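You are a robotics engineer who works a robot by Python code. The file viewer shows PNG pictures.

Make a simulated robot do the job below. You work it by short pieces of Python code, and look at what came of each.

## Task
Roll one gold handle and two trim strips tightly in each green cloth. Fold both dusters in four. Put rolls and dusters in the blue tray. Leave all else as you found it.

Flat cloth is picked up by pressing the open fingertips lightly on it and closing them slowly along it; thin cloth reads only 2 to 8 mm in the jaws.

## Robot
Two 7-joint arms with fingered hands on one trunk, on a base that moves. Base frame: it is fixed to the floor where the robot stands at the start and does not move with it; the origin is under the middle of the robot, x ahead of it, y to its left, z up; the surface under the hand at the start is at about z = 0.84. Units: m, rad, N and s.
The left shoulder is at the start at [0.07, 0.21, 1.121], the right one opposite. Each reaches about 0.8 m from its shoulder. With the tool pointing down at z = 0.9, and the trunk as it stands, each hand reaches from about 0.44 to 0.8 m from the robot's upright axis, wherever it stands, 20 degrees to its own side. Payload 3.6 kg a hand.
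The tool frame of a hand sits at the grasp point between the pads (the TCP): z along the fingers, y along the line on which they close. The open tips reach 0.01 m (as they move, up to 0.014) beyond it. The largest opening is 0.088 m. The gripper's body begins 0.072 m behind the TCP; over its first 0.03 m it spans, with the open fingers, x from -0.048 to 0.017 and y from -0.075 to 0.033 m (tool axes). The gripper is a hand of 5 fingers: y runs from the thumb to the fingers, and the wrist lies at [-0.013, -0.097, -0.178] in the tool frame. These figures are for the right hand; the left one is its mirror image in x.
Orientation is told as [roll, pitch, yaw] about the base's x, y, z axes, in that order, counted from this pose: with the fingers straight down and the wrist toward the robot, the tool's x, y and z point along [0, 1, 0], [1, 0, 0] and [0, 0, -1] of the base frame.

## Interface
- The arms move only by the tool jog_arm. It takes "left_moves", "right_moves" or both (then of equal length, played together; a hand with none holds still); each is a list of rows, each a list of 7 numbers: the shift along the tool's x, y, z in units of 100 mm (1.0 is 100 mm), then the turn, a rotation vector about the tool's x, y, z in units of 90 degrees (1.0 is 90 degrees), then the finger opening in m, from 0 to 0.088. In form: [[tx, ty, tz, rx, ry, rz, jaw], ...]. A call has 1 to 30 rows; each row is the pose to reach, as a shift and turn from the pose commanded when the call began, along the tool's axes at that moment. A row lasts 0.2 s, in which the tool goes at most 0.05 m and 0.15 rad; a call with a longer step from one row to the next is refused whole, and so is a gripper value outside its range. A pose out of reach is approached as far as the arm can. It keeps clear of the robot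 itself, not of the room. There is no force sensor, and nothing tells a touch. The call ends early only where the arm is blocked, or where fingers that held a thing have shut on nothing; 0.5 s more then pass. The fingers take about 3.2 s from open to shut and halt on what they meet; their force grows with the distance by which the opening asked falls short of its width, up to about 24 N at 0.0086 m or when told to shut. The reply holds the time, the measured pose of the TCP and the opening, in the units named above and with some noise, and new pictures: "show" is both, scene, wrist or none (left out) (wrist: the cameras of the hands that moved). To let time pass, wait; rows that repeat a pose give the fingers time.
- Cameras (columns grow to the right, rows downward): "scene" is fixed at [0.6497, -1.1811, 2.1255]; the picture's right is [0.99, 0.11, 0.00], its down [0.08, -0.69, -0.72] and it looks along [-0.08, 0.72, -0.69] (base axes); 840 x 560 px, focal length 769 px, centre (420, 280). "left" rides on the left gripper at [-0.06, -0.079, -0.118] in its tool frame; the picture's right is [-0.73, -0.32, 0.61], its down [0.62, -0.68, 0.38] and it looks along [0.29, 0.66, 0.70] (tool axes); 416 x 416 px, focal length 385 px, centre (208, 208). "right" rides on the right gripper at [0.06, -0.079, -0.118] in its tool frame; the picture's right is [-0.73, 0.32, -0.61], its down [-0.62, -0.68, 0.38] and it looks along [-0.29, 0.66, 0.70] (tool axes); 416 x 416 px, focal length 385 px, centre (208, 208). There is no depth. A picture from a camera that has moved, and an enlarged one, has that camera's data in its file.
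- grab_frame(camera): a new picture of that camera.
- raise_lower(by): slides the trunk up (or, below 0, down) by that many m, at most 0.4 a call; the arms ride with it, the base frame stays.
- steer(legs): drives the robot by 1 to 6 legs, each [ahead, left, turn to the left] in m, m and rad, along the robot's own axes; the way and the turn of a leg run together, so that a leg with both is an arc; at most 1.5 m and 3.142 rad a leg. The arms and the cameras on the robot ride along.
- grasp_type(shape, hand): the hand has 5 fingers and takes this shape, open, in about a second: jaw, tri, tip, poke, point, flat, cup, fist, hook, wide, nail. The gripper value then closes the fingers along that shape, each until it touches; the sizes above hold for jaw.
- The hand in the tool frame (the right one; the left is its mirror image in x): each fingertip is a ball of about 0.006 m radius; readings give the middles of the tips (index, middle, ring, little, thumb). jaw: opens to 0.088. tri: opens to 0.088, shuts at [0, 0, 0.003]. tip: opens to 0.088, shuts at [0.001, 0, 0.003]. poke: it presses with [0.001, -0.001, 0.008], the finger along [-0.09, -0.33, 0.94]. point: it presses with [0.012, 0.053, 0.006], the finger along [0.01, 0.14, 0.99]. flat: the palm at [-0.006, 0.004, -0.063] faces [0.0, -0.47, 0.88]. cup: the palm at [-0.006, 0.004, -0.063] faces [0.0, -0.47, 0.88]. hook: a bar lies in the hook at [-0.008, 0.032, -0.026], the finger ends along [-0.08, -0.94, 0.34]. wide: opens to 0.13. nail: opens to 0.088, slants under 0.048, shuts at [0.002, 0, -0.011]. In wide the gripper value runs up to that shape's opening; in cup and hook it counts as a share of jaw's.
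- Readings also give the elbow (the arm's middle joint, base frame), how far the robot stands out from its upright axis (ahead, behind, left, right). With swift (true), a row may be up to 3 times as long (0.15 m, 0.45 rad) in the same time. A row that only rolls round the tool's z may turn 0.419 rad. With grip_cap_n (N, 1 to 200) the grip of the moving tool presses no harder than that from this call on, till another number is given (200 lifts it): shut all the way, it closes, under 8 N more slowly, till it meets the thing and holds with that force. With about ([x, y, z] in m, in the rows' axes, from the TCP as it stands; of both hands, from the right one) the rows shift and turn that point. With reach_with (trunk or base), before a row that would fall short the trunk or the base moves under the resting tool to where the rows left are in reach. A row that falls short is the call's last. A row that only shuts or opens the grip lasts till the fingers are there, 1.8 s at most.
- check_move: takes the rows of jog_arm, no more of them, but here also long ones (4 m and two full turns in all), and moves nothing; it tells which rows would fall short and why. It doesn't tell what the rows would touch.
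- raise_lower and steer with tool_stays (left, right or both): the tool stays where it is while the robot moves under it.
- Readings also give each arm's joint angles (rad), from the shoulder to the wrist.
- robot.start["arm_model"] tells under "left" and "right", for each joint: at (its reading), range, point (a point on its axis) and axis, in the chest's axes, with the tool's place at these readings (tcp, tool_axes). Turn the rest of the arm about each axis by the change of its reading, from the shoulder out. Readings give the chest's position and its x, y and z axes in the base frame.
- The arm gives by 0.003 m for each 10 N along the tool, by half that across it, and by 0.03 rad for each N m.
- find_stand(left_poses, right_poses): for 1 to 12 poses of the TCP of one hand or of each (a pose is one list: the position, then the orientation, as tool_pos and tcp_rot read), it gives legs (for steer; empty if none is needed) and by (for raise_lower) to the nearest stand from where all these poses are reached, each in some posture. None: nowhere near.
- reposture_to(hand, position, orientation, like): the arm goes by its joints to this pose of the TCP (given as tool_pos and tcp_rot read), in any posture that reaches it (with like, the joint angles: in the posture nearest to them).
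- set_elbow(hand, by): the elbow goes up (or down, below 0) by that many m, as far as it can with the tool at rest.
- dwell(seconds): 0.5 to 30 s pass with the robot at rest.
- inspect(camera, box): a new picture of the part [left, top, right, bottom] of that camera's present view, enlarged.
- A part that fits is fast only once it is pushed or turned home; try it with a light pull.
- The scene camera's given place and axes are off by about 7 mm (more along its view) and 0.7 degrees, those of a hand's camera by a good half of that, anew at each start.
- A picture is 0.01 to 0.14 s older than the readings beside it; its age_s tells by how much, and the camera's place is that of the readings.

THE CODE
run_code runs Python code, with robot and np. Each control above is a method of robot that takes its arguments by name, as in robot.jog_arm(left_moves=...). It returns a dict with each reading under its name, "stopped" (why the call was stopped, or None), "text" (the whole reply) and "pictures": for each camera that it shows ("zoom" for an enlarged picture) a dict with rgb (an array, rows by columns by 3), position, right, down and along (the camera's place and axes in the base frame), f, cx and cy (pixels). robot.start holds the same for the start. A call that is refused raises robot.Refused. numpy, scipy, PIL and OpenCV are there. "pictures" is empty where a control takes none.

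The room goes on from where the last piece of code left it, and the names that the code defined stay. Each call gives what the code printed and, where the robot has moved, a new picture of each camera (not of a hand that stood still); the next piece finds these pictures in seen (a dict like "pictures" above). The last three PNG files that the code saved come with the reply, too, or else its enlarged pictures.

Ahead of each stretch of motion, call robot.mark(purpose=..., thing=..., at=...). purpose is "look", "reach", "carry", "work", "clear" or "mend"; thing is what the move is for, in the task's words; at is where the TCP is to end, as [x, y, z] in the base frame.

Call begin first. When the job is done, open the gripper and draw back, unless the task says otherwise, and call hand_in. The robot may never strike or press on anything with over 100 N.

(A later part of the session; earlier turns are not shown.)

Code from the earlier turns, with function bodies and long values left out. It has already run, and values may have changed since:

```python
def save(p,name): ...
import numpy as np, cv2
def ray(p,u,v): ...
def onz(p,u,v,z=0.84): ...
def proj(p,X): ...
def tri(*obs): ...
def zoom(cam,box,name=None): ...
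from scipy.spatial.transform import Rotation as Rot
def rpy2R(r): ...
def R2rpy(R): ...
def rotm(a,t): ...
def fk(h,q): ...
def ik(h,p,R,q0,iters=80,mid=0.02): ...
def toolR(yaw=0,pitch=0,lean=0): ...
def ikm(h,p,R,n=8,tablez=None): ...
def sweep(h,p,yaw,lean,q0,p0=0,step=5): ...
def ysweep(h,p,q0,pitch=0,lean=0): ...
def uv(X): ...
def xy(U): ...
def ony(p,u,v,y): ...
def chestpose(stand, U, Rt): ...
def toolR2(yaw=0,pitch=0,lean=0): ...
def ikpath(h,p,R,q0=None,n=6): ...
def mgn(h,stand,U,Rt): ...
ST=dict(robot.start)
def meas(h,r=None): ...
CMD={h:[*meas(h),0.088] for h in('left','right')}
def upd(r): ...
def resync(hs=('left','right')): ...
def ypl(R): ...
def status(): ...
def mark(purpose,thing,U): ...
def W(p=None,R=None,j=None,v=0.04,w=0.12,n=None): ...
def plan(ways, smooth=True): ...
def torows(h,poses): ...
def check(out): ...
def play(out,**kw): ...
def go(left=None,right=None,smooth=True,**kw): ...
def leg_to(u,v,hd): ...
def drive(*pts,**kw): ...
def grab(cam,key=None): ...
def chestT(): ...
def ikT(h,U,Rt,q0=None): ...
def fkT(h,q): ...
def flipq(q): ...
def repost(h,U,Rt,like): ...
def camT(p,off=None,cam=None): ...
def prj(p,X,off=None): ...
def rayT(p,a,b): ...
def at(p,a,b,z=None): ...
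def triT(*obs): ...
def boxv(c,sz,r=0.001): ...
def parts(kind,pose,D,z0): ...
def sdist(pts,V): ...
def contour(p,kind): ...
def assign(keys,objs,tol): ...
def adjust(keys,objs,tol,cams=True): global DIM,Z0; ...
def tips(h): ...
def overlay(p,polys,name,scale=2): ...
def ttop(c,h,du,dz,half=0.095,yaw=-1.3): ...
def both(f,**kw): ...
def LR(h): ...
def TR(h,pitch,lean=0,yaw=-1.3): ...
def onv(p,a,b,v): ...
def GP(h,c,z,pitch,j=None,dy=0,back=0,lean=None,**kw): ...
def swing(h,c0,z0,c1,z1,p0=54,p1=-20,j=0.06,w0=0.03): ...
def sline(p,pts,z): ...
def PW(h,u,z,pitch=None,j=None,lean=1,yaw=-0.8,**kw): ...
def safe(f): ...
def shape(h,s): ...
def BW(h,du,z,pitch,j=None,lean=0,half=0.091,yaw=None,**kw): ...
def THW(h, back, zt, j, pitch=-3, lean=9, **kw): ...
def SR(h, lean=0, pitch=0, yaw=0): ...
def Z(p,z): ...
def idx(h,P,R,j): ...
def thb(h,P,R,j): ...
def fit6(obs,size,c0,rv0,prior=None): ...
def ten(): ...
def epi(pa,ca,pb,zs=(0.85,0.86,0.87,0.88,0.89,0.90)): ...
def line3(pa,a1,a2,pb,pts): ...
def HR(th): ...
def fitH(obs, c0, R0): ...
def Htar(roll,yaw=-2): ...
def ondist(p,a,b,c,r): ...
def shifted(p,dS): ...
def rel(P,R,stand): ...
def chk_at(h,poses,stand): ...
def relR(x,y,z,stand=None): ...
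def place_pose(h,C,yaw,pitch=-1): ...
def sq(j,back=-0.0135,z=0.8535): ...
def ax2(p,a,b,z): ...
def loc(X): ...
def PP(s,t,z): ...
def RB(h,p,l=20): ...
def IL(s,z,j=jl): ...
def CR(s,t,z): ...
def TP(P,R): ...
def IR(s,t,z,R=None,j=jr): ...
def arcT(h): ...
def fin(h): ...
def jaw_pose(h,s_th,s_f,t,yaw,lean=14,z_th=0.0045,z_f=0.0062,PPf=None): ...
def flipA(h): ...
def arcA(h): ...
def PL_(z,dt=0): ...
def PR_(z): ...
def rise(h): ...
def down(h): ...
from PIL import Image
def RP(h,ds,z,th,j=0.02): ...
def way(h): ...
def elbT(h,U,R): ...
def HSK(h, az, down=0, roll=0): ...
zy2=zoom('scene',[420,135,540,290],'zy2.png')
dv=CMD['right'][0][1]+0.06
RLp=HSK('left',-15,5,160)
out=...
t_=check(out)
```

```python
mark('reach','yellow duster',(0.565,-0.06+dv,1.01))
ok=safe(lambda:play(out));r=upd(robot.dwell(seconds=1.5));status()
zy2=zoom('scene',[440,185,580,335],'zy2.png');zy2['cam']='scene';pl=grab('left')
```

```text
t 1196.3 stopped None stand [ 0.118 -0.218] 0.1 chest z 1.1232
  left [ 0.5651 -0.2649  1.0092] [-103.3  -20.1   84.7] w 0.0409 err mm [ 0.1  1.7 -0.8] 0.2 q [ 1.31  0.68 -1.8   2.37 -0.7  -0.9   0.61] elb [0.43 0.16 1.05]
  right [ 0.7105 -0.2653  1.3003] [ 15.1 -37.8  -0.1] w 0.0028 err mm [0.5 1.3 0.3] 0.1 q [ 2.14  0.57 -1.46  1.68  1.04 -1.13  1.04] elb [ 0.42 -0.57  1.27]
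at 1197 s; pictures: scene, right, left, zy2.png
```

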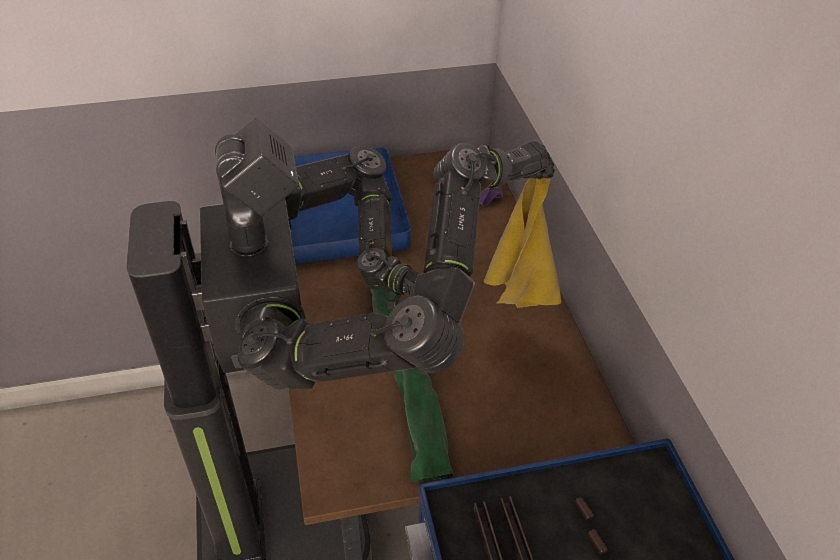

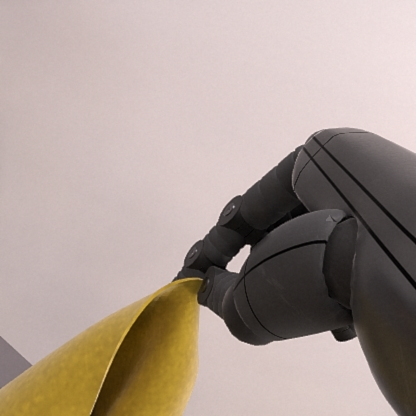

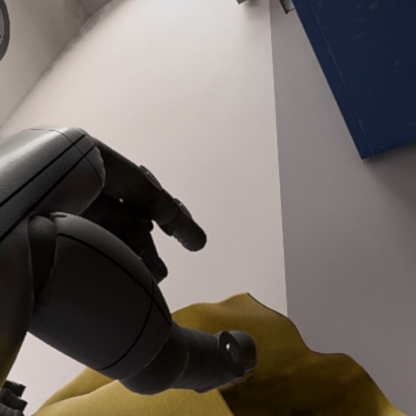

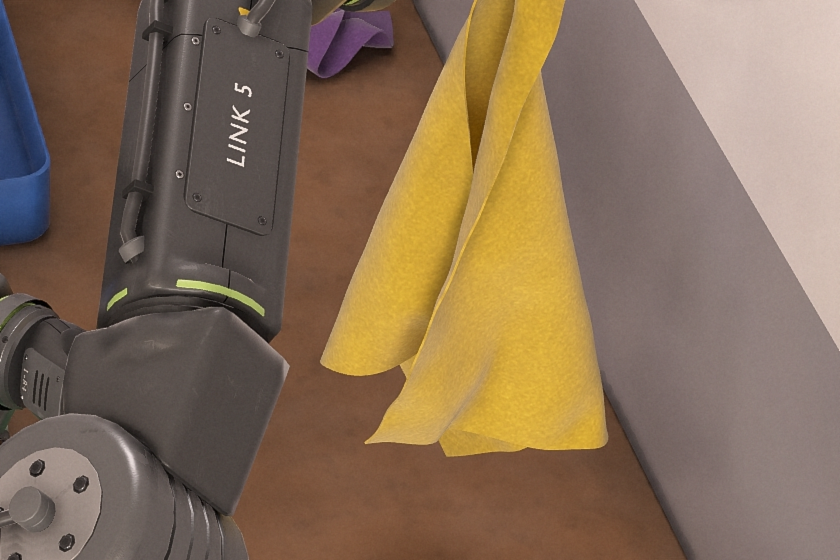

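```python
import time
def ymask(p):
    a=p['rgb'].astype(int);return (a[...,0]-a[...,2]>45)&(a[...,1]>0.68*a[...,0])&(a[...,2]<0.5*a[...,1])
m0=ymask(grab('scene'));time.sleep(1.0);m1=ymask(grab('scene'));print(m0.sum(),(m0^m1).sum())
zy2=zoom('scene',[475,255,565,315],'zy2.png');zy2['cam']='scene'
zl=zoom('left',[150,200,416,416]);zl['cam']='left'
Image.fromarray(np.clip(zl['rgb'].astype(float)*1.7,0,255).astype(np.uint8)).resize((832,832)).save('zl.png')
```

```text
5357 365
at 1198 s; pictures: zy2.png, zl.png
```

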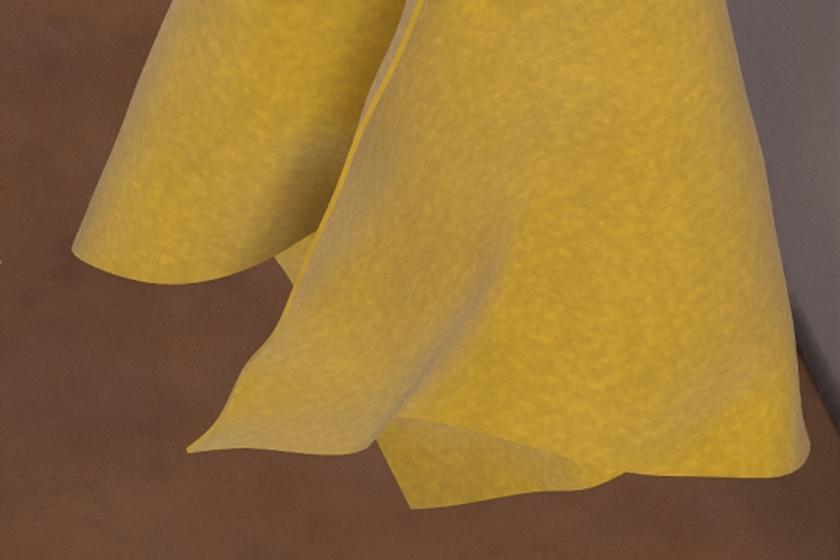

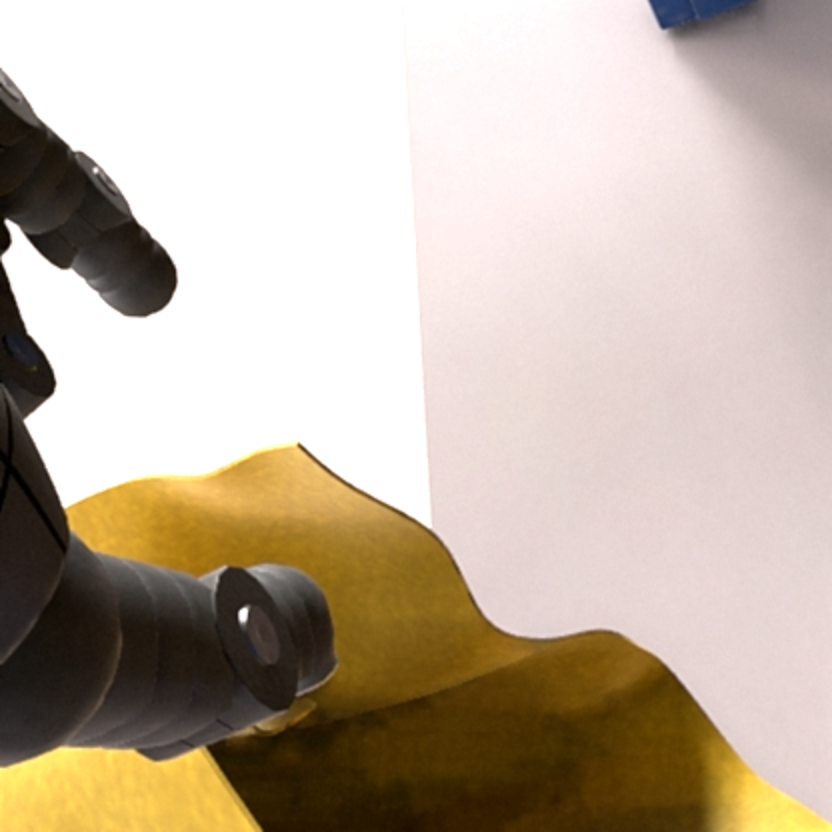

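```python
def curve3(pa,ptsA,pb,polyB):
    res=[]
    ob=rayT(pb,0,0)[0];Db=np.array([rayT(pb,*c)[1] for c in polyB])
    for c in ptsA:
        o,dd=rayT(pa,*c);n=np.cross(dd,ob-o);n/=np.linalg.norm(n);s=Db@n;f=[]
        for i in range(len(s)-1):
            if s[i]*s[i+1]<=0:
                w=s[i]/(s[i]-s[i+1]);cb=np.array(polyB[i])*(1-w)+np.array(polyB[i+1])*w
                f.append(triT((pa,*c),(pb,*cb))[0].round(4).tolist())
        res.append(f)
    return res
D,e=triT((zy2,187,451),(zl,149.5,221.5));print('D',D.round(4),e,np.linalg.norm(D-meas('right')[0]))
h2=lambda L:[(a/2,b/2) for a,b in L]
print('hem',curve3(zl,h2([(250,457),(200,476),(130,481),(66,508)]),zy2,[(187,451),(215,425),(243,370),(280,325),(315,235),(360,130)]))
print('bottom',curve3(zl,h2([(350,485),(430,530),(480,610),(540,638)]),zy2,[(187,451),(260,448),(365,452),(395,418),(480,430),(600,470)]))
print('bottom2',curve3(zy2,[(260,448),(320,454),(365,452),(395,418)],zl,h2([(299,443),(350,485),(430,530),(480,610),(540,638),(610,630),(660,660)])))
for v_ in (-0.25,-0.27,-0.29): print('lobe',onv(zy2,73,250,v_).round(3),onv(zy2,180,284,v_).round(3))
```

```text
D [ 0.6297 -0.3034  1.0279] [0.0003, 0.0003] 0.28670111748445365
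hem [[[0.6348, -0.307, 1.0413]], [[0.6385, -0.3081, 1.0551]], [[0.6437, -0.3149, 1.0768]], [[0.648, -0.3151, 1.0972]]]
bottom [[[0.6667, -0.3167, 1.0358], [0.6903, -0.3322, 1.0475]], [[0.702, -0.3233, 1.0329]], [[0.681, -0.2918, 1.0147], [0.6848, -0.2937, 1.0161]], [[0.6818, -0.2848, 1.0036], [0.7003, -0.2934, 1.0095]]]
bottom2 [[[0.6461, -0.304, 1.0262], [0.6464, -0.3032, 1.0253], [0.6521, -0.2887, 1.0096], [0.6581, -0.2736, 0.9932]], [[0.6613, -0.3012, 1.0181], [0.6621, -0.2992, 1.016], [0.6703, -0.2792, 0.9941]], [[0.6693, -0.3069, 1.0227], [0.6706, -0.3038, 1.0193], [0.6792, -0.2833, 0.9969]], []]
lobe [ 0.619 -0.25   1.041] [ 0.644 -0.25   1.025]
lobe [ 0.612 -0.27   1.061] [ 0.637 -0.27   1.045]
lobe [ 0.605 -0.29   1.081] [ 0.629 -0.29   1.066]
at 1198 s; pictures: none, as the robot has not moved
```

```python
RLp=HSK('left',-12,-3,155)
PD=np.array([0.653,-0.306,1.040])
out=plan({'left':[W(TP(PD+[-0.05,0.006,-0.016],RLp),RLp,0.036,v=0.02),W(TP(PD+[-0.018,0,-0.008],RLp),v=0.012),W(TP(PD,RLp),v=0.008),W(n=1)]})
t_=check(out);print(t_[:100])
mark('reach','yellow duster',PD)
if t_.startswith('every row'):
    ok=safe(lambda:play(out));status();print(tips('left')[[0,4]].round(4))
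    zy2=zoom('scene',[465,255,555,315],'zy2.png');zy2['cam']='scene'
    zl=zoom('left',[110,150,376,416]);zl['cam']='left'
    Image.fromarray(np.clip(zl['rgb'].astype(float)*1.7,0,255).astype(np.uint8)).resize((832,832)).save('zl.png')
```

```text
every row is in reach
left fingertips at the last pose, as now bent (base frame): [[0.718, -0.105, 1
t 1200.6 stopped None stand [ 0.118 -0.218] 0.1 chest z 1.1219
  left [ 0.6508 -0.3037  1.0388] [-103.7  -24.9   93.4] w 0.035 err mm [ 0.7  1.7 -1. ] 0.3 q [ 1.31  0.5  -1.69  2.01 -0.86 -0.83  0.79] elb [0.46 0.11 1.04]
  right [ 0.7105 -0.265   1.2999] [ 15.1 -37.8  -0.1] w 0.0028 err mm [ 0.5  1.6 -0.1] 0.1 q [ 2.14  0.57 -1.46  1.68  1.04 -1.13  1.04] elb [ 0.42 -0.57  1.27]
[[ 0.6485 -0.3254  1.0486]
 [ 0.6591 -0.2823  1.0279]]
at 1201 s; pictures: scene, left, zy2.png, zl.png
```

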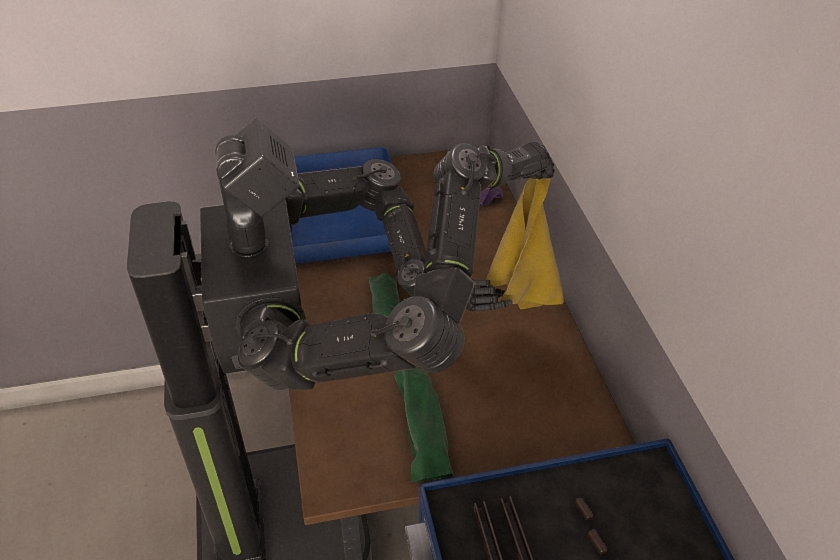

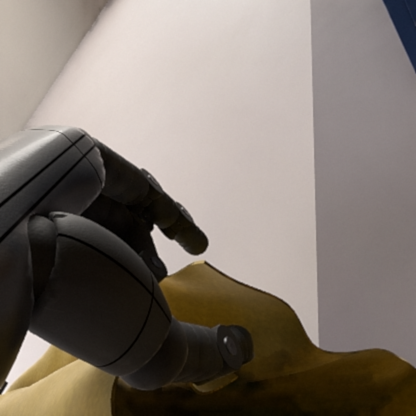

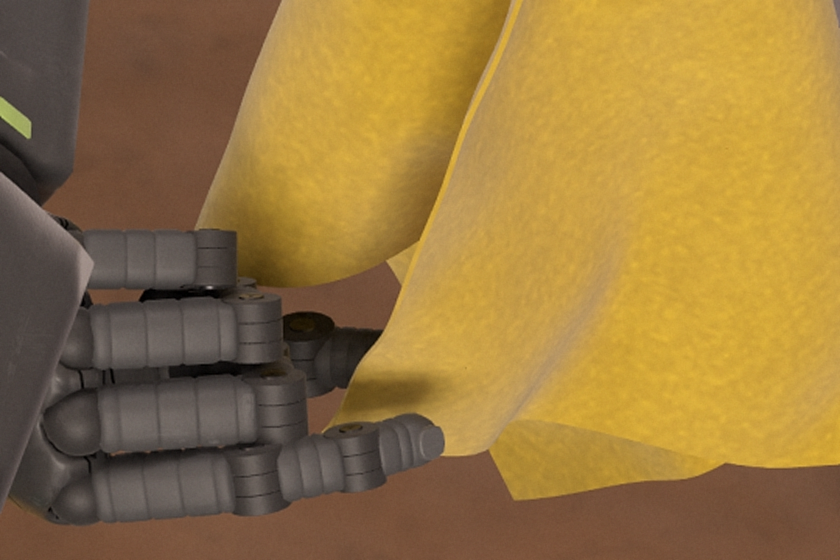

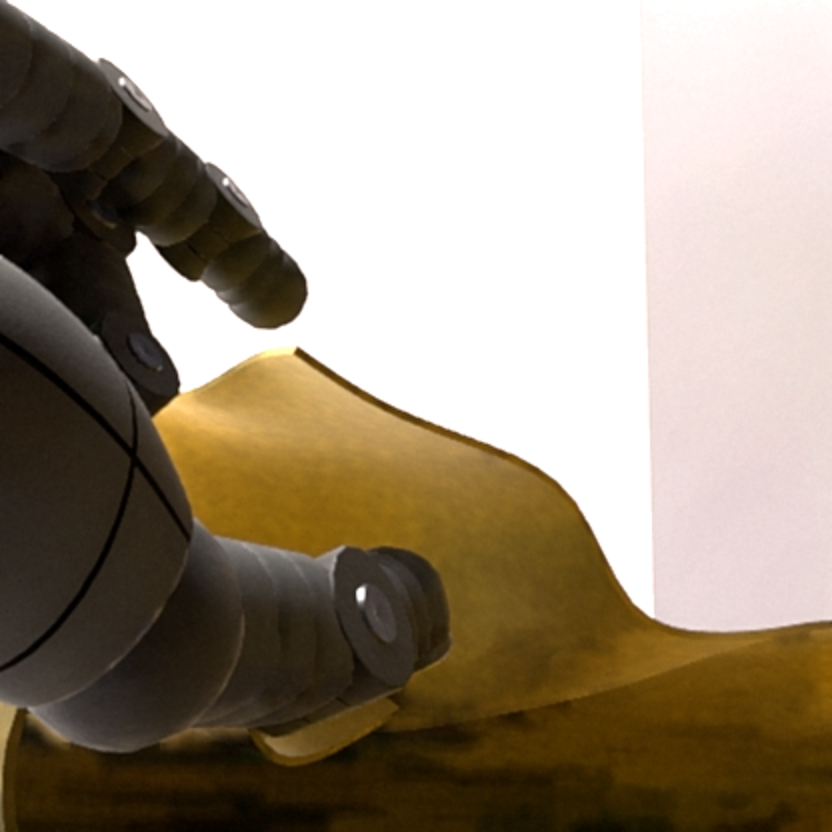

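```python
ok=safe(lambda:go(left=[W(j=0.0,n=8),W(n=2)],grip_cap_n=10));status();print(tips('left')[[0,4]].round(4),ST['left_fingertips'])
zy2=zoom('scene',[465,255,555,315],'zy2.png');zy2['cam']='scene'
zl=zoom('left',[110,150,376,416]);zl['cam']='left'
Image.fromarray(np.clip(zl['rgb'].astype(float)*1.7,0,255).astype(np.uint8)).resize((832,832)).save('zl.png')
```

```text
t 1205.2 stopped None stand [ 0.118 -0.218] 0.1 chest z 1.1218
  left [ 0.6507 -0.3041  1.0388] [-103.7  -24.9   93.4] w 0.004 err mm [ 0.7  1.3 -1. ] 0.3 q [ 1.31  0.5  -1.69  2.01 -0.86 -0.83  0.79] elb [0.46 0.11 1.04]
  right [ 0.7106 -0.265   1.2998] [ 15.1 -37.8  -0.1] w 0.0028 err mm [ 0.6  1.6 -0.2] 0.1 q [ 2.14  0.57 -1.46  1.68  1.04 -1.13  1.04] elb [ 0.42 -0.57  1.27]
[[ 0.6533 -0.3084  1.04  ]
 [ 0.6544 -0.2972  1.0354]] [[-0.0006, 0.0037, 0.0035], [0.0078, -0.0012, -0.049], [0.0197, -0.0052, -0.054], [0.0299, -0.0049, -0.0588], [0.0, -0.0083, 0.0019]]
at 1206 s; pictures: scene, left, zy2.png, zl.png
```

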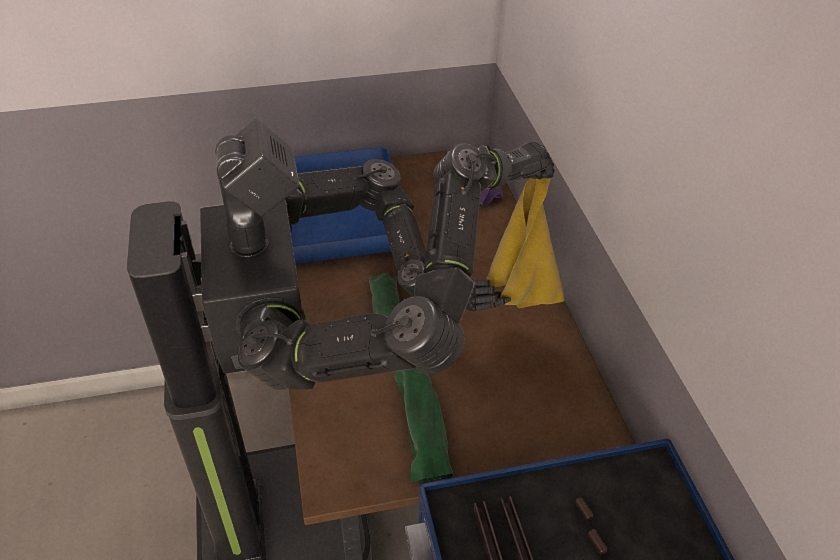

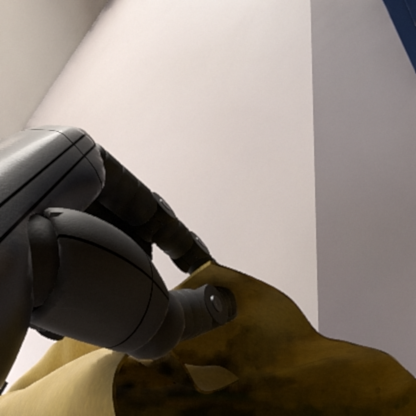

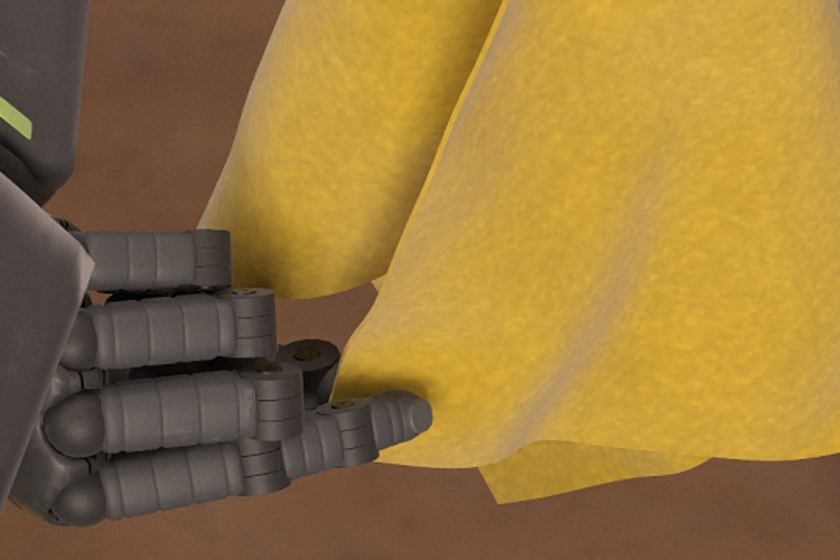

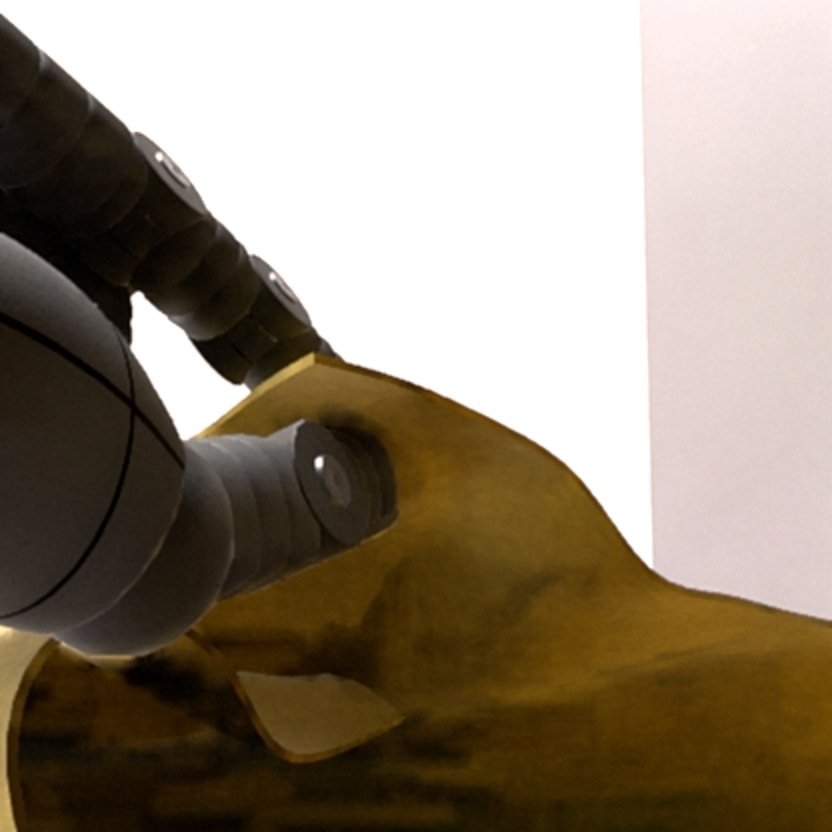

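```python
RLh=TR('left',-25,45,-10);print(RLh.round(2),np.degrees(Rot.from_matrix(RLh@CMD['left'][1].T).magnitude()))
def slerp(Ra,Rb,s): return Rot.from_rotvec(Rot.from_matrix(Rb@Ra.T).as_rotvec()*s).as_matrix()@Ra
R0l=CMD['left'][1]
RRh=HSK('right',75,15)
R0r=CMD['right'][1]
wl=[W((0.625,-0.27,1.08),slerp(R0l,RLh,0.15)),W((0.605,-0.20,1.15),slerp(R0l,RLh,0.45)),W((0.62,-0.16,1.23),slerp(R0l,RLh,0.8)),W((0.64,-0.16,1.28),RLh)]
wr=[W((0.715,-0.285,1.28)),W((0.715,-0.33,1.23),slerp(R0r,RRh,0.2)),W((0.70,-0.345,1.16),slerp(R0r,RRh,0.45)),W((0.69,-0.31,1.11),slerp(R0r,RRh,0.6))]
out=plan({'left':wl,'right':wr});print(check(out)[:400],len(out['left']))
print([round(np.linalg.norm(a[0]-b[0]),3) for a,b in zip(out['left'],out['right'])])
print([elbT('left',*out['left'][i][:2])[0].tolist() for i in range(0,len(out['left']),4)])
print([elbT('right',*out['right'][i][:2])[0].tolist() for i in range(0,len(out['left']),4)])
```

```text
[[ 0.42  0.89  0.17]
 [ 0.64 -0.16 -0.75]
 [-0.64  0.42 -0.64]] 115.81521286753997
every row is in reach
left fingertips at the last pose, as now bent (base frame): [[0.661, 0.05, 1.28], [0.637, 0.09, 1.305], [0.635, 0.104, 1.3], [0.635, 0.114, 1.295], [0.65, 0.05, 1.275]]
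right fingertips at the last pose, as now bent (base frame): [[0.745, -0.073, 1.112], [0.748, -0.116, 1.134], [0.75, -0.13, 1.127], [0.753, -0.14, 1.123], [0.759, -0.077, 1.111]] 19
[np.float64(0.251), np.float64(0.234), np.float64(0.219), np.float64(0.206), np.float64(0.194), np.float64(0.187), np.float64(0.183), np.float64(0.183), np.float64(0.185), np.float64(0.183), np.float64(0.181), np.float64(0.184), np.float64(0.19), np.float64(0.2), np.float64(0.21), np.float64(0.213), np.float64(0.216), np.float64(0.223), np.float64(0.232)]
[[0.454, 0.123, 1.039], [0.436, 0.167, 1.075], [0.405, 0.209, 1.122], [0.383, 0.226, 1.161], [0.385, 0.219, 1.184]]
[[0.41, -0.579, 1.277], [0.406, -0.608, 1.25], [0.394, -0.64, 1.217], [0.38, -0.665, 1.182], [0.376, -0.674, 1.151]]
at 1207 s; pictures: scene
```

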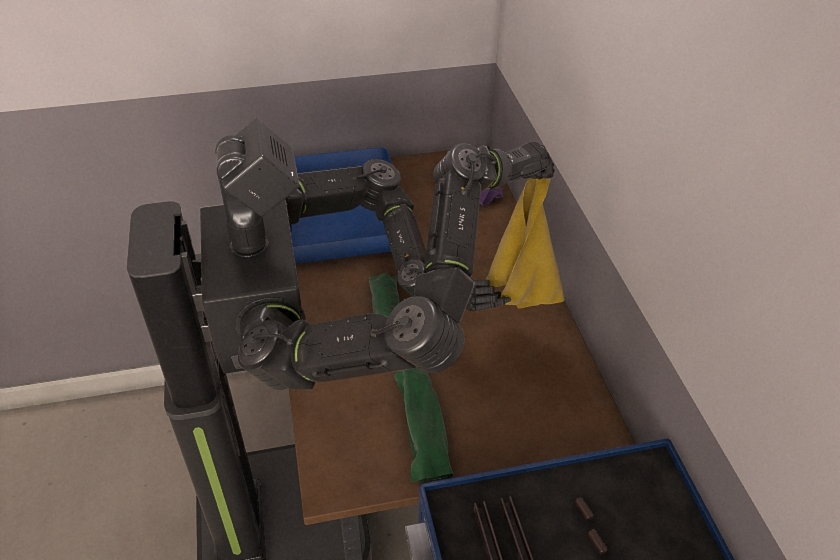

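```python
wl=[W((0.625,-0.27,1.08),slerp(R0l,RLh,0.15)),W((0.605,-0.20,1.16),slerp(R0l,RLh,0.45)),W((0.62,-0.16,1.25),slerp(R0l,RLh,0.8)),W((0.64,-0.16,1.315),RLh)]
wr=[W((0.715,-0.285,1.285)),W((0.715,-0.33,1.245),slerp(R0r,RRh,0.2)),W((0.70,-0.345,1.185),slerp(R0r,RRh,0.45)),W((0.69,-0.31,1.14),slerp(R0r,RRh,0.6))]
out=plan({'left':wl,'right':wr});t_=check(out);print(t_[:60],max(np.linalg.norm(a[0]-b[0]) for a,b in zip(out['left'],out['right'])))
mark('work','yellow duster',(0.64,-0.16,1.315))
if t_.startswith('every row'):
    ok=safe(lambda:play(out));status();print(ST['left_fingertips'])
    zy2=zoom('scene',[430,130,610,330],'zy2.png');zy2['cam']='scene'
```

```text
every row is in reach
left fingertips at the last pose, as n 0.252553112105666
STOP stopped in row 19 (right hand): the held thing left the tool; the commanded pose is now the measured one [] t: 1212.0
left_tool_pos: [0.6573, 0.053, 1.3146]
left_tcp_rot: [-0.784, -0.44, 0.15]
left_grip_width: 0.0022
left_shape: tip
left_fingertips: [[-0.0006, 0.0037, 0.0035], [0.0078, -0.0012, -0.049], [0.021, -0.0039, -0.0553], [0.0315, -0.0054, -0.0592], [0.0007, -0.0076, 0.0023]]
left_joint angles: [1.929, 0.838, -1.176, 1.775, 1.597, -0.881, 1.07]
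left_elbow: [0.311, 0.315, 1.213]
right_tool_pos: [0.7523, -0.0741, 1.1399]
right_tcp_rot: [0.864, -0.332, 0.141]
right_grip_width: 0.0
right_shape: tip
right_fingertips: [[0.0026, -0.0046, 0.0011], [-0.0079, -0.0019, -0.0439], [-0.0205, -0.0046, -0.0
t 1212.0 stopped stopped in row 19 (right hand): the held thing left the tool; the commanded pose is now the measured one stand [ 0.118 -0.218] 0.1 chest z 1.1231
  left [ 0.6402 -0.1583  1.3146] [ -9.9 -25.2 -44.9] w 0.0022 err mm [ 0.2  1.7 -0.4] 0.3 q [ 1.93  0.84 -1.18  1.78  1.6  -0.88  1.07] elb [0.39 0.2  1.21]
  right [ 0.6899 -0.309   1.1399] [-10.4 -19.   49.5] w 0.0 err mm [-0.1  1.  -0.1] 0.2 q [ 1.67  0.98 -1.4   2.06  0.86 -0.77  1.77] elb [ 0.38 -0.67  1.15]
t 1212.0 stopped stopped in row 19 (right hand): the held thing left the tool; the commanded pose is now the measured one stand [ 0.118 -0.218] 0.1 chest z 1.1231
  left [ 0.6402 -0.1583  1.3146] [ -9.9 -25.2 -44.9] w 0.0022 err mm [0. 0. 0.] 0.0 q [ 1.93  0.84 -1.18  1.78  1.6  -0.88  1.07] elb [0.39 0.2  1.21]
  right [ 0.6899 -0.309   1.1399] [-10.4 -19.   49.5] w 0.0 err mm [0. 0. 0.] 0.0 q [ 1.67  0.98 -1.4   2.06  0.86 -0.77  1.77] elb [ 0.38 -0.67  1.15]
[[-0.0006, 0.0037, 0.0035], [0.0078, -0.0012, -0.049], [0.021, -0.0039, -0.0553], [0.0315, -0.0054, -0.0592], [0.0007, -0.0076, 0.0023]]
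at 1212 s; pictures: scene, right, left, zy2.png
```

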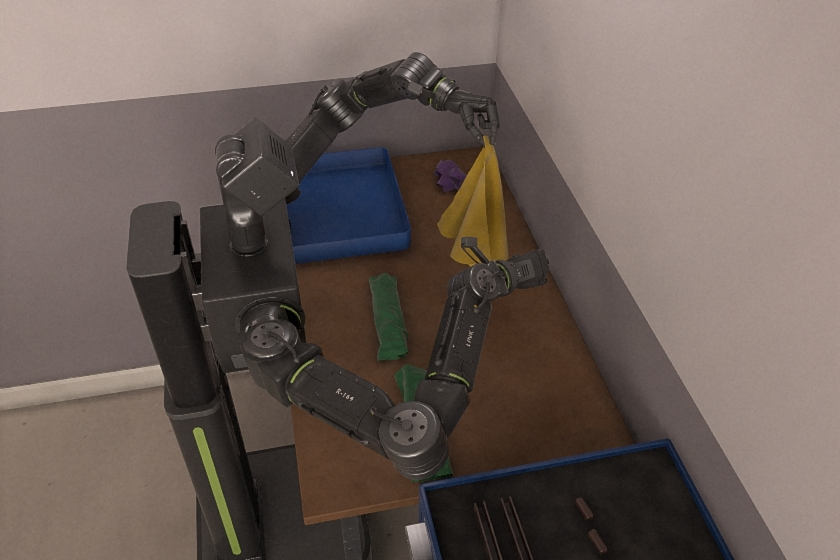

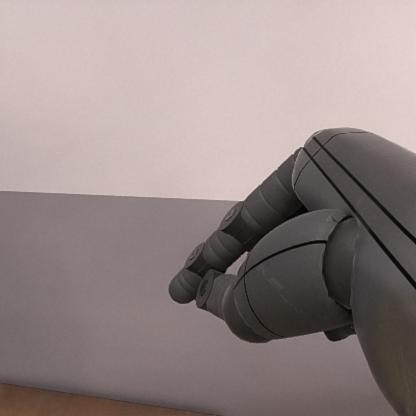

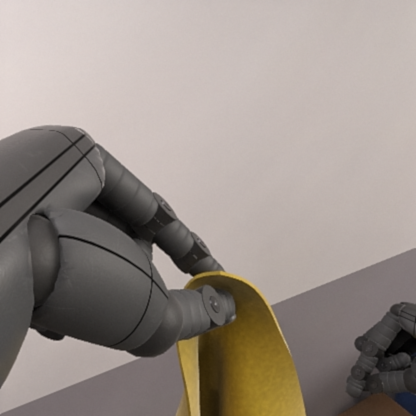

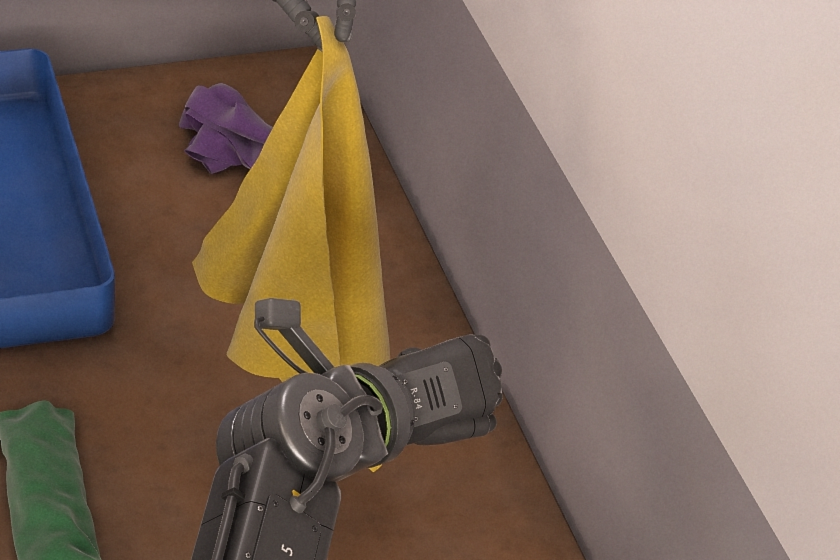

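```python
CMD['left'][2]=0.0;CMD['right'][2]=0.0
RRp=HSK('right',80,25)
out=plan({'right':[W((0.64,-0.335,1.10),slerp(CMD['right'][1],RRp,0.5),0.02),W((0.585,-0.31,1.04),RRp,0.036)]});t_=check(out);print(t_[:60])
el=[elbT('right',*out['right'][i][:2])[0].tolist() for i in range(len(out['right']))];print(el)
mark('reach','yellow duster',(0.585,-0.31,1.04))
if t_.startswith('every row') and min(e[2] for e in el)>1.06:
    ok=safe(lambda:play(out));r=upd(robot.dwell(seconds=1.5));status()
    zy2=zoom('scene',[425,190,560,300],'zy2.png');zy2['cam']='scene'
```

```text
every row is in reach
right fingertips at the last pose, as 
[[0.361, -0.686, 1.134], [0.338, -0.7, 1.124], [0.327, -0.706, 1.114], [0.32, -0.708, 1.103], [0.313, -0.709, 1.079]]
t 1217.3 stopped None stand [ 0.118 -0.218] 0.1 chest z 1.1231
  left [ 0.6401 -0.1584  1.3144] [ -9.9 -25.2 -44.9] w 0.0022 err mm [-0.  -0.1 -0.2] 0.0 q [ 1.93  0.84 -1.18  1.77  1.6  -0.88  1.07] elb [0.39 0.2  1.21]
  right [ 0.5848 -0.3098  1.0404] [-9.8  0.  65.1] w 0.0363 err mm [-0.2  0.2  0.4] 0.2 q [ 1.3   1.24 -1.35  2.4   0.65 -0.58  2.2 ] elb [ 0.31 -0.71  1.1 ]
at 1217 s; pictures: scene, right, zy2.png
```

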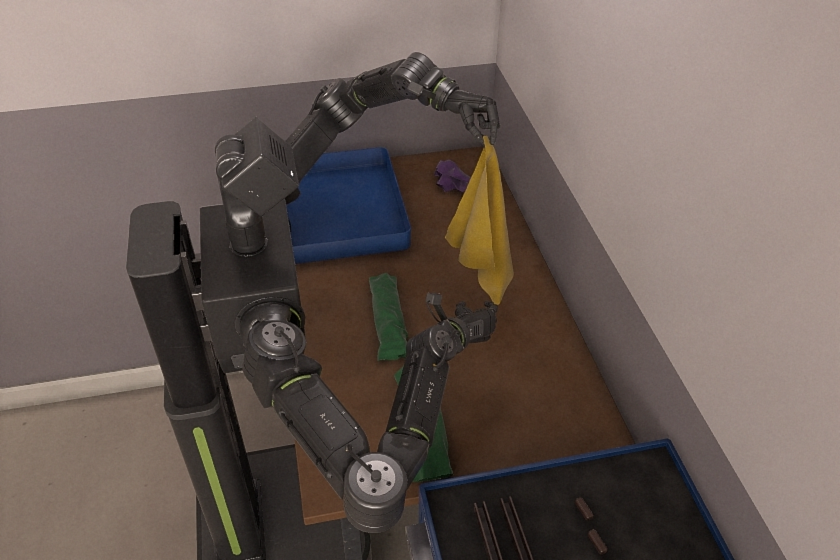

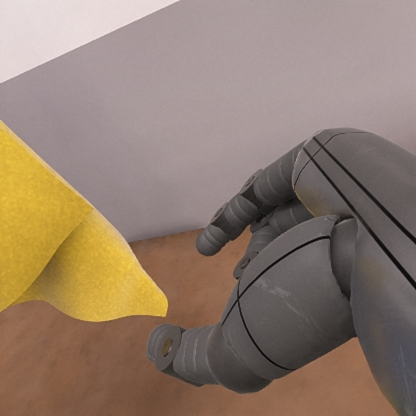

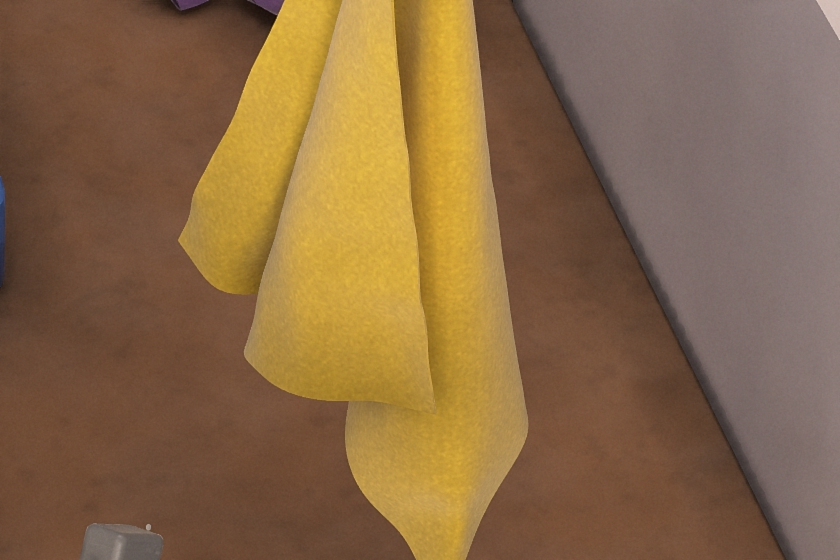

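```python
zy2=zoom('scene',[440,220,545,310],'zy2.png');zy2['cam']='scene'
zr=zoom('right',[0,130,220,350]);zr['cam']='right';Image.fromarray(zr['rgb']).resize((832,832)).save('zr.png')
```

```text
at 1220 s; pictures: zy2.png, zr.png
```

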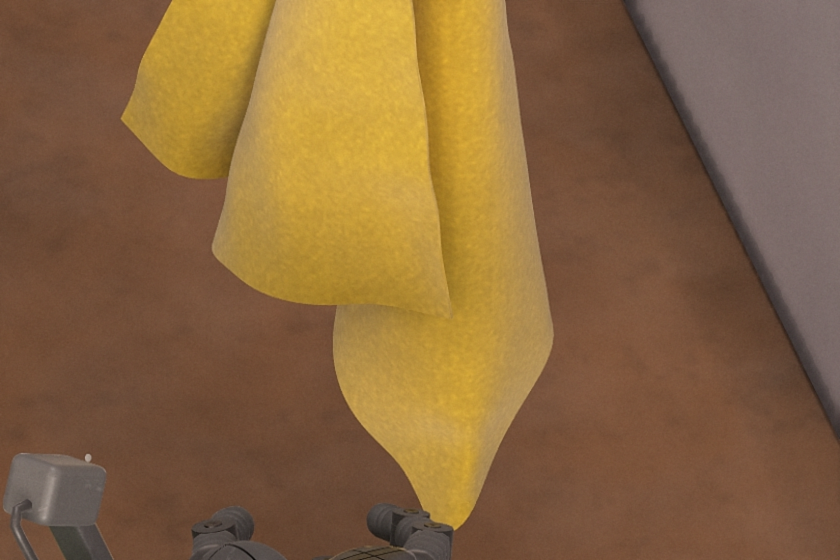

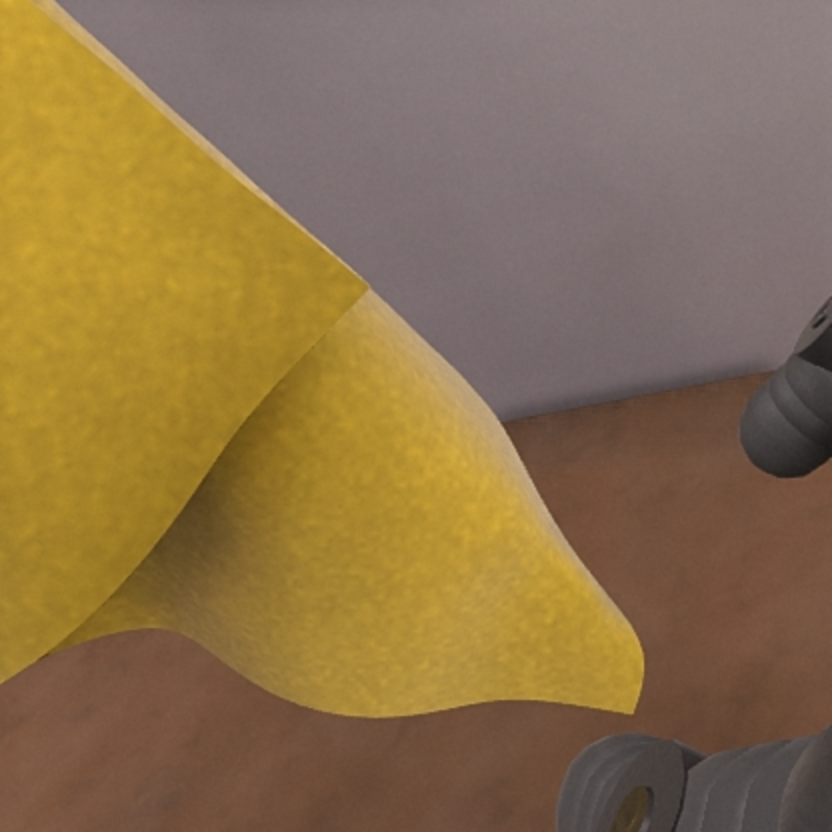

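```python
status()
F_,e=triT((zy2,451,317),(zr,184,144));print('F',F_.round(4),e,np.linalg.norm(F_-meas('left')[0]))
E_,e=triT((zy2,457,529),(zr,317.5,356.5));print('E',E_.round(4),e,np.linalg.norm(E_-meas('left')[0]))
print('hem',curve3(zy2,[(445,270),(440,220),(430,150),(418,60)],zr,h2([(368,288),(250,190),(130,85),(35,0)])))
print('bottom',curve3(zy2,[(420,310),(380,304),(330,304),(280,298),(240,277)],zr,h2([(368,288),(240,430),(160,540),(100,610),(0,683)])))
print('central bottom edge',curve3(zy2,[(420,495),(390,452),(350,410),(334,360)],zr,h2([(635,713),(520,699),(380,717),(280,695),(160,629),(50,655)])))
print('far lobe',triT((zy2,553,340),(zr,250,210)))
print('cam',rayT(zr,0,0)[0])
```

```text
t 1217.3 stopped None stand [ 0.118 -0.218] 0.1 chest z 1.1231
  left [ 0.6401 -0.1584  1.3144] [ -9.9 -25.2 -44.9] w 0.0022 err mm [-0.  -0.1 -0.2] 0.0 q [ 1.93  0.84 -1.18  1.77  1.6  -0.88  1.07] elb [0.39 0.2  1.21]
  right [ 0.5848 -0.3098  1.0404] [-9.8  0.  65.1] w 0.0363 err mm [-0.2  0.2  0.4] 0.2 q [ 1.3   1.24 -1.35  2.4   0.65 -0.58  2.2 ] elb [ 0.31 -0.71  1.1 ]
F [ 0.6577 -0.2247  1.0398] [0.0001, 0.0001] 0.2829816436654002
E [ 0.6826 -0.1858  0.8893] [0.003, 0.003] 0.4280861818631799
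hem [[[0.6549, -0.2218, 1.0595]], [[0.6525, -0.2187, 1.0796]], [], []]
bottom [[[0.6498, -0.2152, 1.0362]], [[0.6381, -0.2076, 1.0343]], [[0.6221, -0.2024, 1.0328]], [[0.6078, -0.1916, 1.0286]], [[0.598, -0.1758, 1.0259]]]
central bottom edge [[[0.6679, -0.184, 0.9125]], [[0.6583, -0.1748, 0.9276]], [[0.6441, -0.1685, 0.9456]], [[0.6409, -0.1561, 0.9593]]]
far lobe (array([ 0.7195, -0.1703,  0.9586]), [0.0057, 0.0057])
cam [ 0.4937 -0.3786  1.1437]
at 1220 s; pictures: none, as the robot has not moved
```

```python
RRp=HSK('right',116,6)
PD=np.array([0.641,-0.209,1.055]);zt=RRp[:,2]
out=plan({'right':[W((0.645,-0.305,1.055),slerp(CMD['right'][1],RRp,0.6),0.036,v=0.025),W(TP(PD-0.05*zt+[0.002,0,0],RRp),RRp,v=0.02),W(TP(PD,RRp),v=0.01),W(n=1)]})
t_=check(out);print(t_[:200]);el=[elbT('right',*out['right'][i][:2])[0].tolist() for i in range(0,len(out['right']),2)];print(el)
mark('reach','yellow duster',PD)
if t_.startswith('every row') and min(e[2] for e in el)>1.06:
    ok=safe(lambda:play(out));status();print(tips('right')[[0,4]].round(4))
    zy2=zoom('scene',[440,220,545,310],'zy2.png');zy2['cam']='scene'
    zr=zoom('right',[80,170,326,416],'zr.png');zr['cam']='right'
```

```text
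every row is in reach
right fingertips at the last pose, as now bent (base frame): [[0.691, 0.022, 1.055], [0.702, -0.028, 1.052], [0.707, -0.035, 1.039], [0.71, -0.04, 1.03], [0.657, -0.013, 1.055]]
[[0.32, -0.707, 1.089], [0.344, -0.694, 1.083], [0.376, -0.646, 1.007], [0.408, -0.586, 0.972], [0.409, -0.583, 0.971], [0.409, -0.582, 0.971], [0.41, -0.581, 0.971]]
at 1222 s; pictures: scene
```

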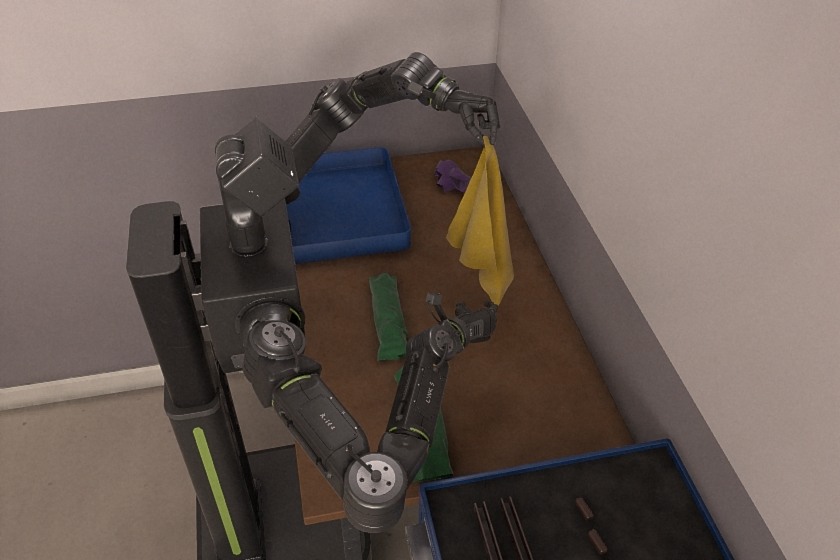

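```python
for az,dn,ro in [(116,15,0),(116,22,0),(116,30,0),(112,15,15),(112,15,-15),(112,22,-15)]:
    R=HSK('right',az,dn,ro);print(az,dn,ro,R[:,1].round(2),elbT('right',TP(PD,R),R),elbT('right',TP(PD-0.05*R[:,2],R),R)[0])
```

```text
116 15 0 [0.9  0.44 0.  ] (array([ 0.421, -0.599,  1.011]), np.float64(0.0), np.float64(0.67)) [ 0.418 -0.603  1.012]
116 22 0 [0.9  0.44 0.  ] (array([ 0.428, -0.607,  1.043]), np.float64(0.0), np.float64(0.69)) [ 0.424 -0.612  1.043]
116 30 0 [0.9  0.44 0.  ] (array([ 0.434, -0.611,  1.076]), np.float64(0.0), np.float64(0.69)) [ 0.429 -0.617  1.077]
112 15 15 [ 0.92  0.3  -0.25] (array([ 0.424, -0.62 ,  1.065]), np.float64(0.0), np.float64(0.76)) [ 0.414 -0.63   1.058]
112 15 -15 [0.87 0.42 0.25] (array([ 0.433, -0.615,  1.154]), np.float64(0.0), np.float64(0.57)) [ 0.421 -0.629  1.161]
112 22 -15 [0.86 0.45 0.24] (array([ 0.417, -0.599,  1.004]), np.float64(0.0), np.float64(0.72)) [ 0.413 -0.606  1.007]
at 1222 s; pictures: none, as the robot has not moved
```

```python
p_before=meas('left')[0]
mark('reach','yellow duster',PD+[0,0,0.09])
r=upd(robot.raise_lower(by=0.09));resync();CMD['left'][2]=0.0
sh=meas('left')[0]-p_before;print(sh);PD=PD+sh
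RRp=HSK('right',115,14);zt=RRp[:,2]
out=plan({'right':[W(np.array([0.645,-0.305,1.055])+sh,slerp(CMD['right'][1],RRp,0.6),0.036,v=0.025),W(TP(PD-0.05*zt+[0.002,0,-0.006],RRp),RRp,v=0.02),W(TP(PD,RRp),v=0.01),W(n=1)]})
t_=check(out);print(t_[:60])
if t_.startswith('every row'):
    ok=safe(lambda:play(out));status();print(tips('right')[[0,4]].round(4))
    zy2=zoom('scene',[450,190,555,280],'zy2.png');zy2['cam']='scene'
    zr=zoom('right',[80,170,326,416],'zr.png');zr['cam']='right'
```

```text
[ 0.0004 -0.      0.0894]
every row is in reach
right fingertips at the last pose, as 
t 1226.9 stopped None stand [ 0.118 -0.218] 0.1 chest z 1.2142
  left [ 0.6403 -0.1581  1.4044] [ -9.9 -25.2 -44.9] w 0.0022 err mm [-0.2  0.4  0.6] 0.0 q [ 1.93  0.84 -1.18  1.78  1.6  -0.88  1.07] elb [0.4 0.2 1.3]
  right [ 0.6433 -0.2119  1.1463] [24.8 -0.1 76. ] w 0.0363 err mm [ 0.7 -0.2  1.2] 0.2 q [ 1.26  0.76 -1.26  1.7   2.32 -0.55  0.44] elb [ 0.42 -0.62  1.15]
[[ 0.6638 -0.1995  1.1447]
 [ 0.6198 -0.2205  1.1454]]
at 1227 s; pictures: scene, right, left, zy2.png, zr.png
```

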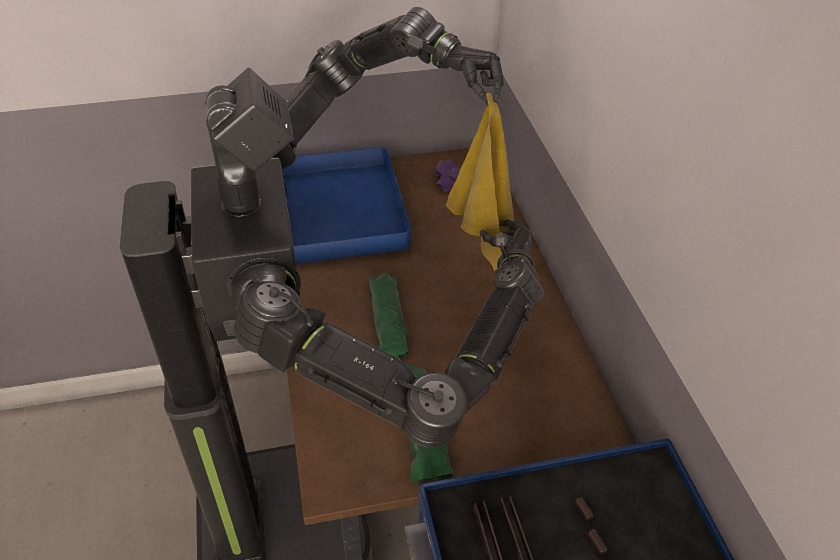

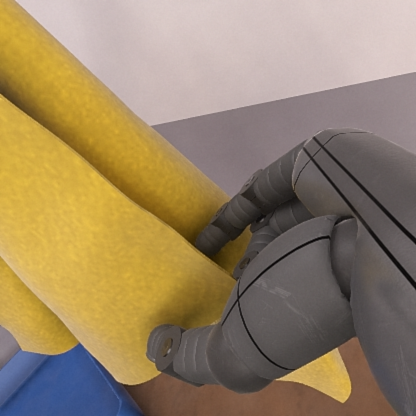

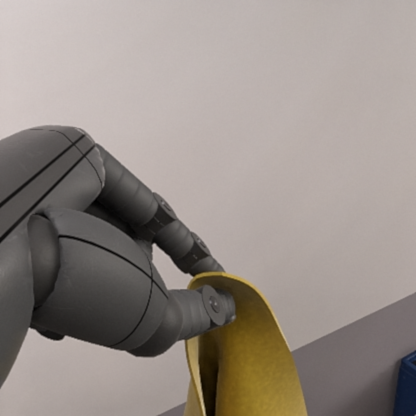

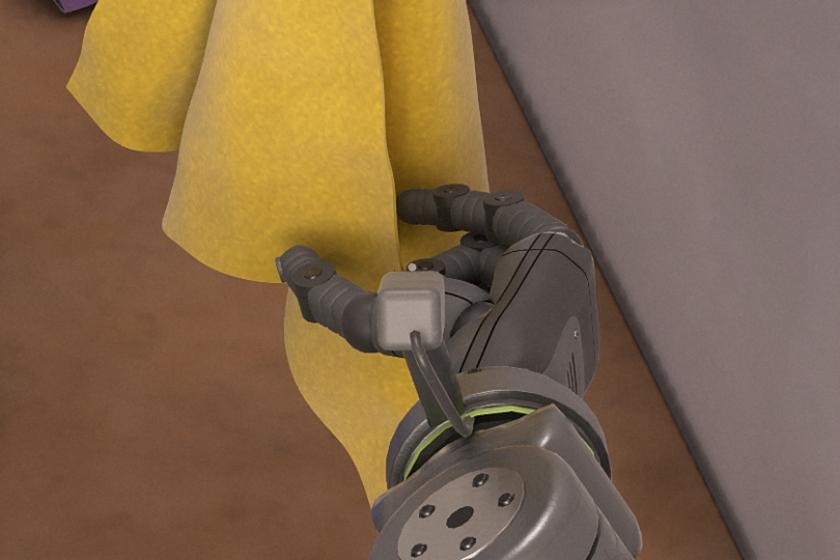

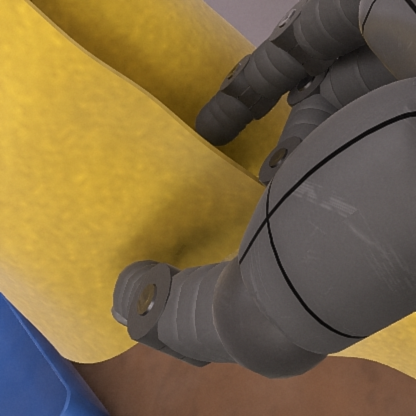

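```python
ok=safe(lambda:go(right=[W(j=0.0,n=8),W(n=2)],grip_cap_n=10));status();print(tips('right')[[0,4]].round(4),ST['right_fingertips'])
print('pinch distance',np.linalg.norm(tips('right')[[0,4]].mean(0)-tips('left')[[0,4]].mean(0)))
zy2=zoom('scene',[450,190,555,280],'zy2.png');zy2['cam']='scene'
zr=zoom('right',[80,170,326,416],'zr.png');zr['cam']='right'
```

```text
t 1234.6 stopped None stand [ 0.118 -0.218] 0.1 chest z 1.2142
  left [ 0.6402 -0.1581  1.4045] [ -9.9 -25.2 -44.9] w 0.0022 err mm [-0.3  0.3  0.7] 0.0 q [ 1.93  0.84 -1.18  1.78  1.6  -0.88  1.07] elb [0.4 0.2 1.3]
  right [ 0.6431 -0.2118  1.1463] [24.8 -0.2 76. ] w 0.0047 err mm [ 0.5 -0.1  1.2] 0.3 q [ 1.26  0.76 -1.26  1.7   2.32 -0.55  0.44] elb [ 0.42 -0.62  1.15]
[[ 0.6468 -0.2079  1.1466]
 [ 0.6368 -0.2128  1.1459]] [[0.0008, 0.005, 0.0019], [-0.0074, -0.0035, -0.0474], [-0.0205, -0.006, -0.0522], [-0.0296, -0.0062, -0.0581], [0.0001, -0.0061, 0.0018]]
pinch distance 0.26098489967190125
at 1235 s; pictures: scene, right, zy2.png, zr.png
```

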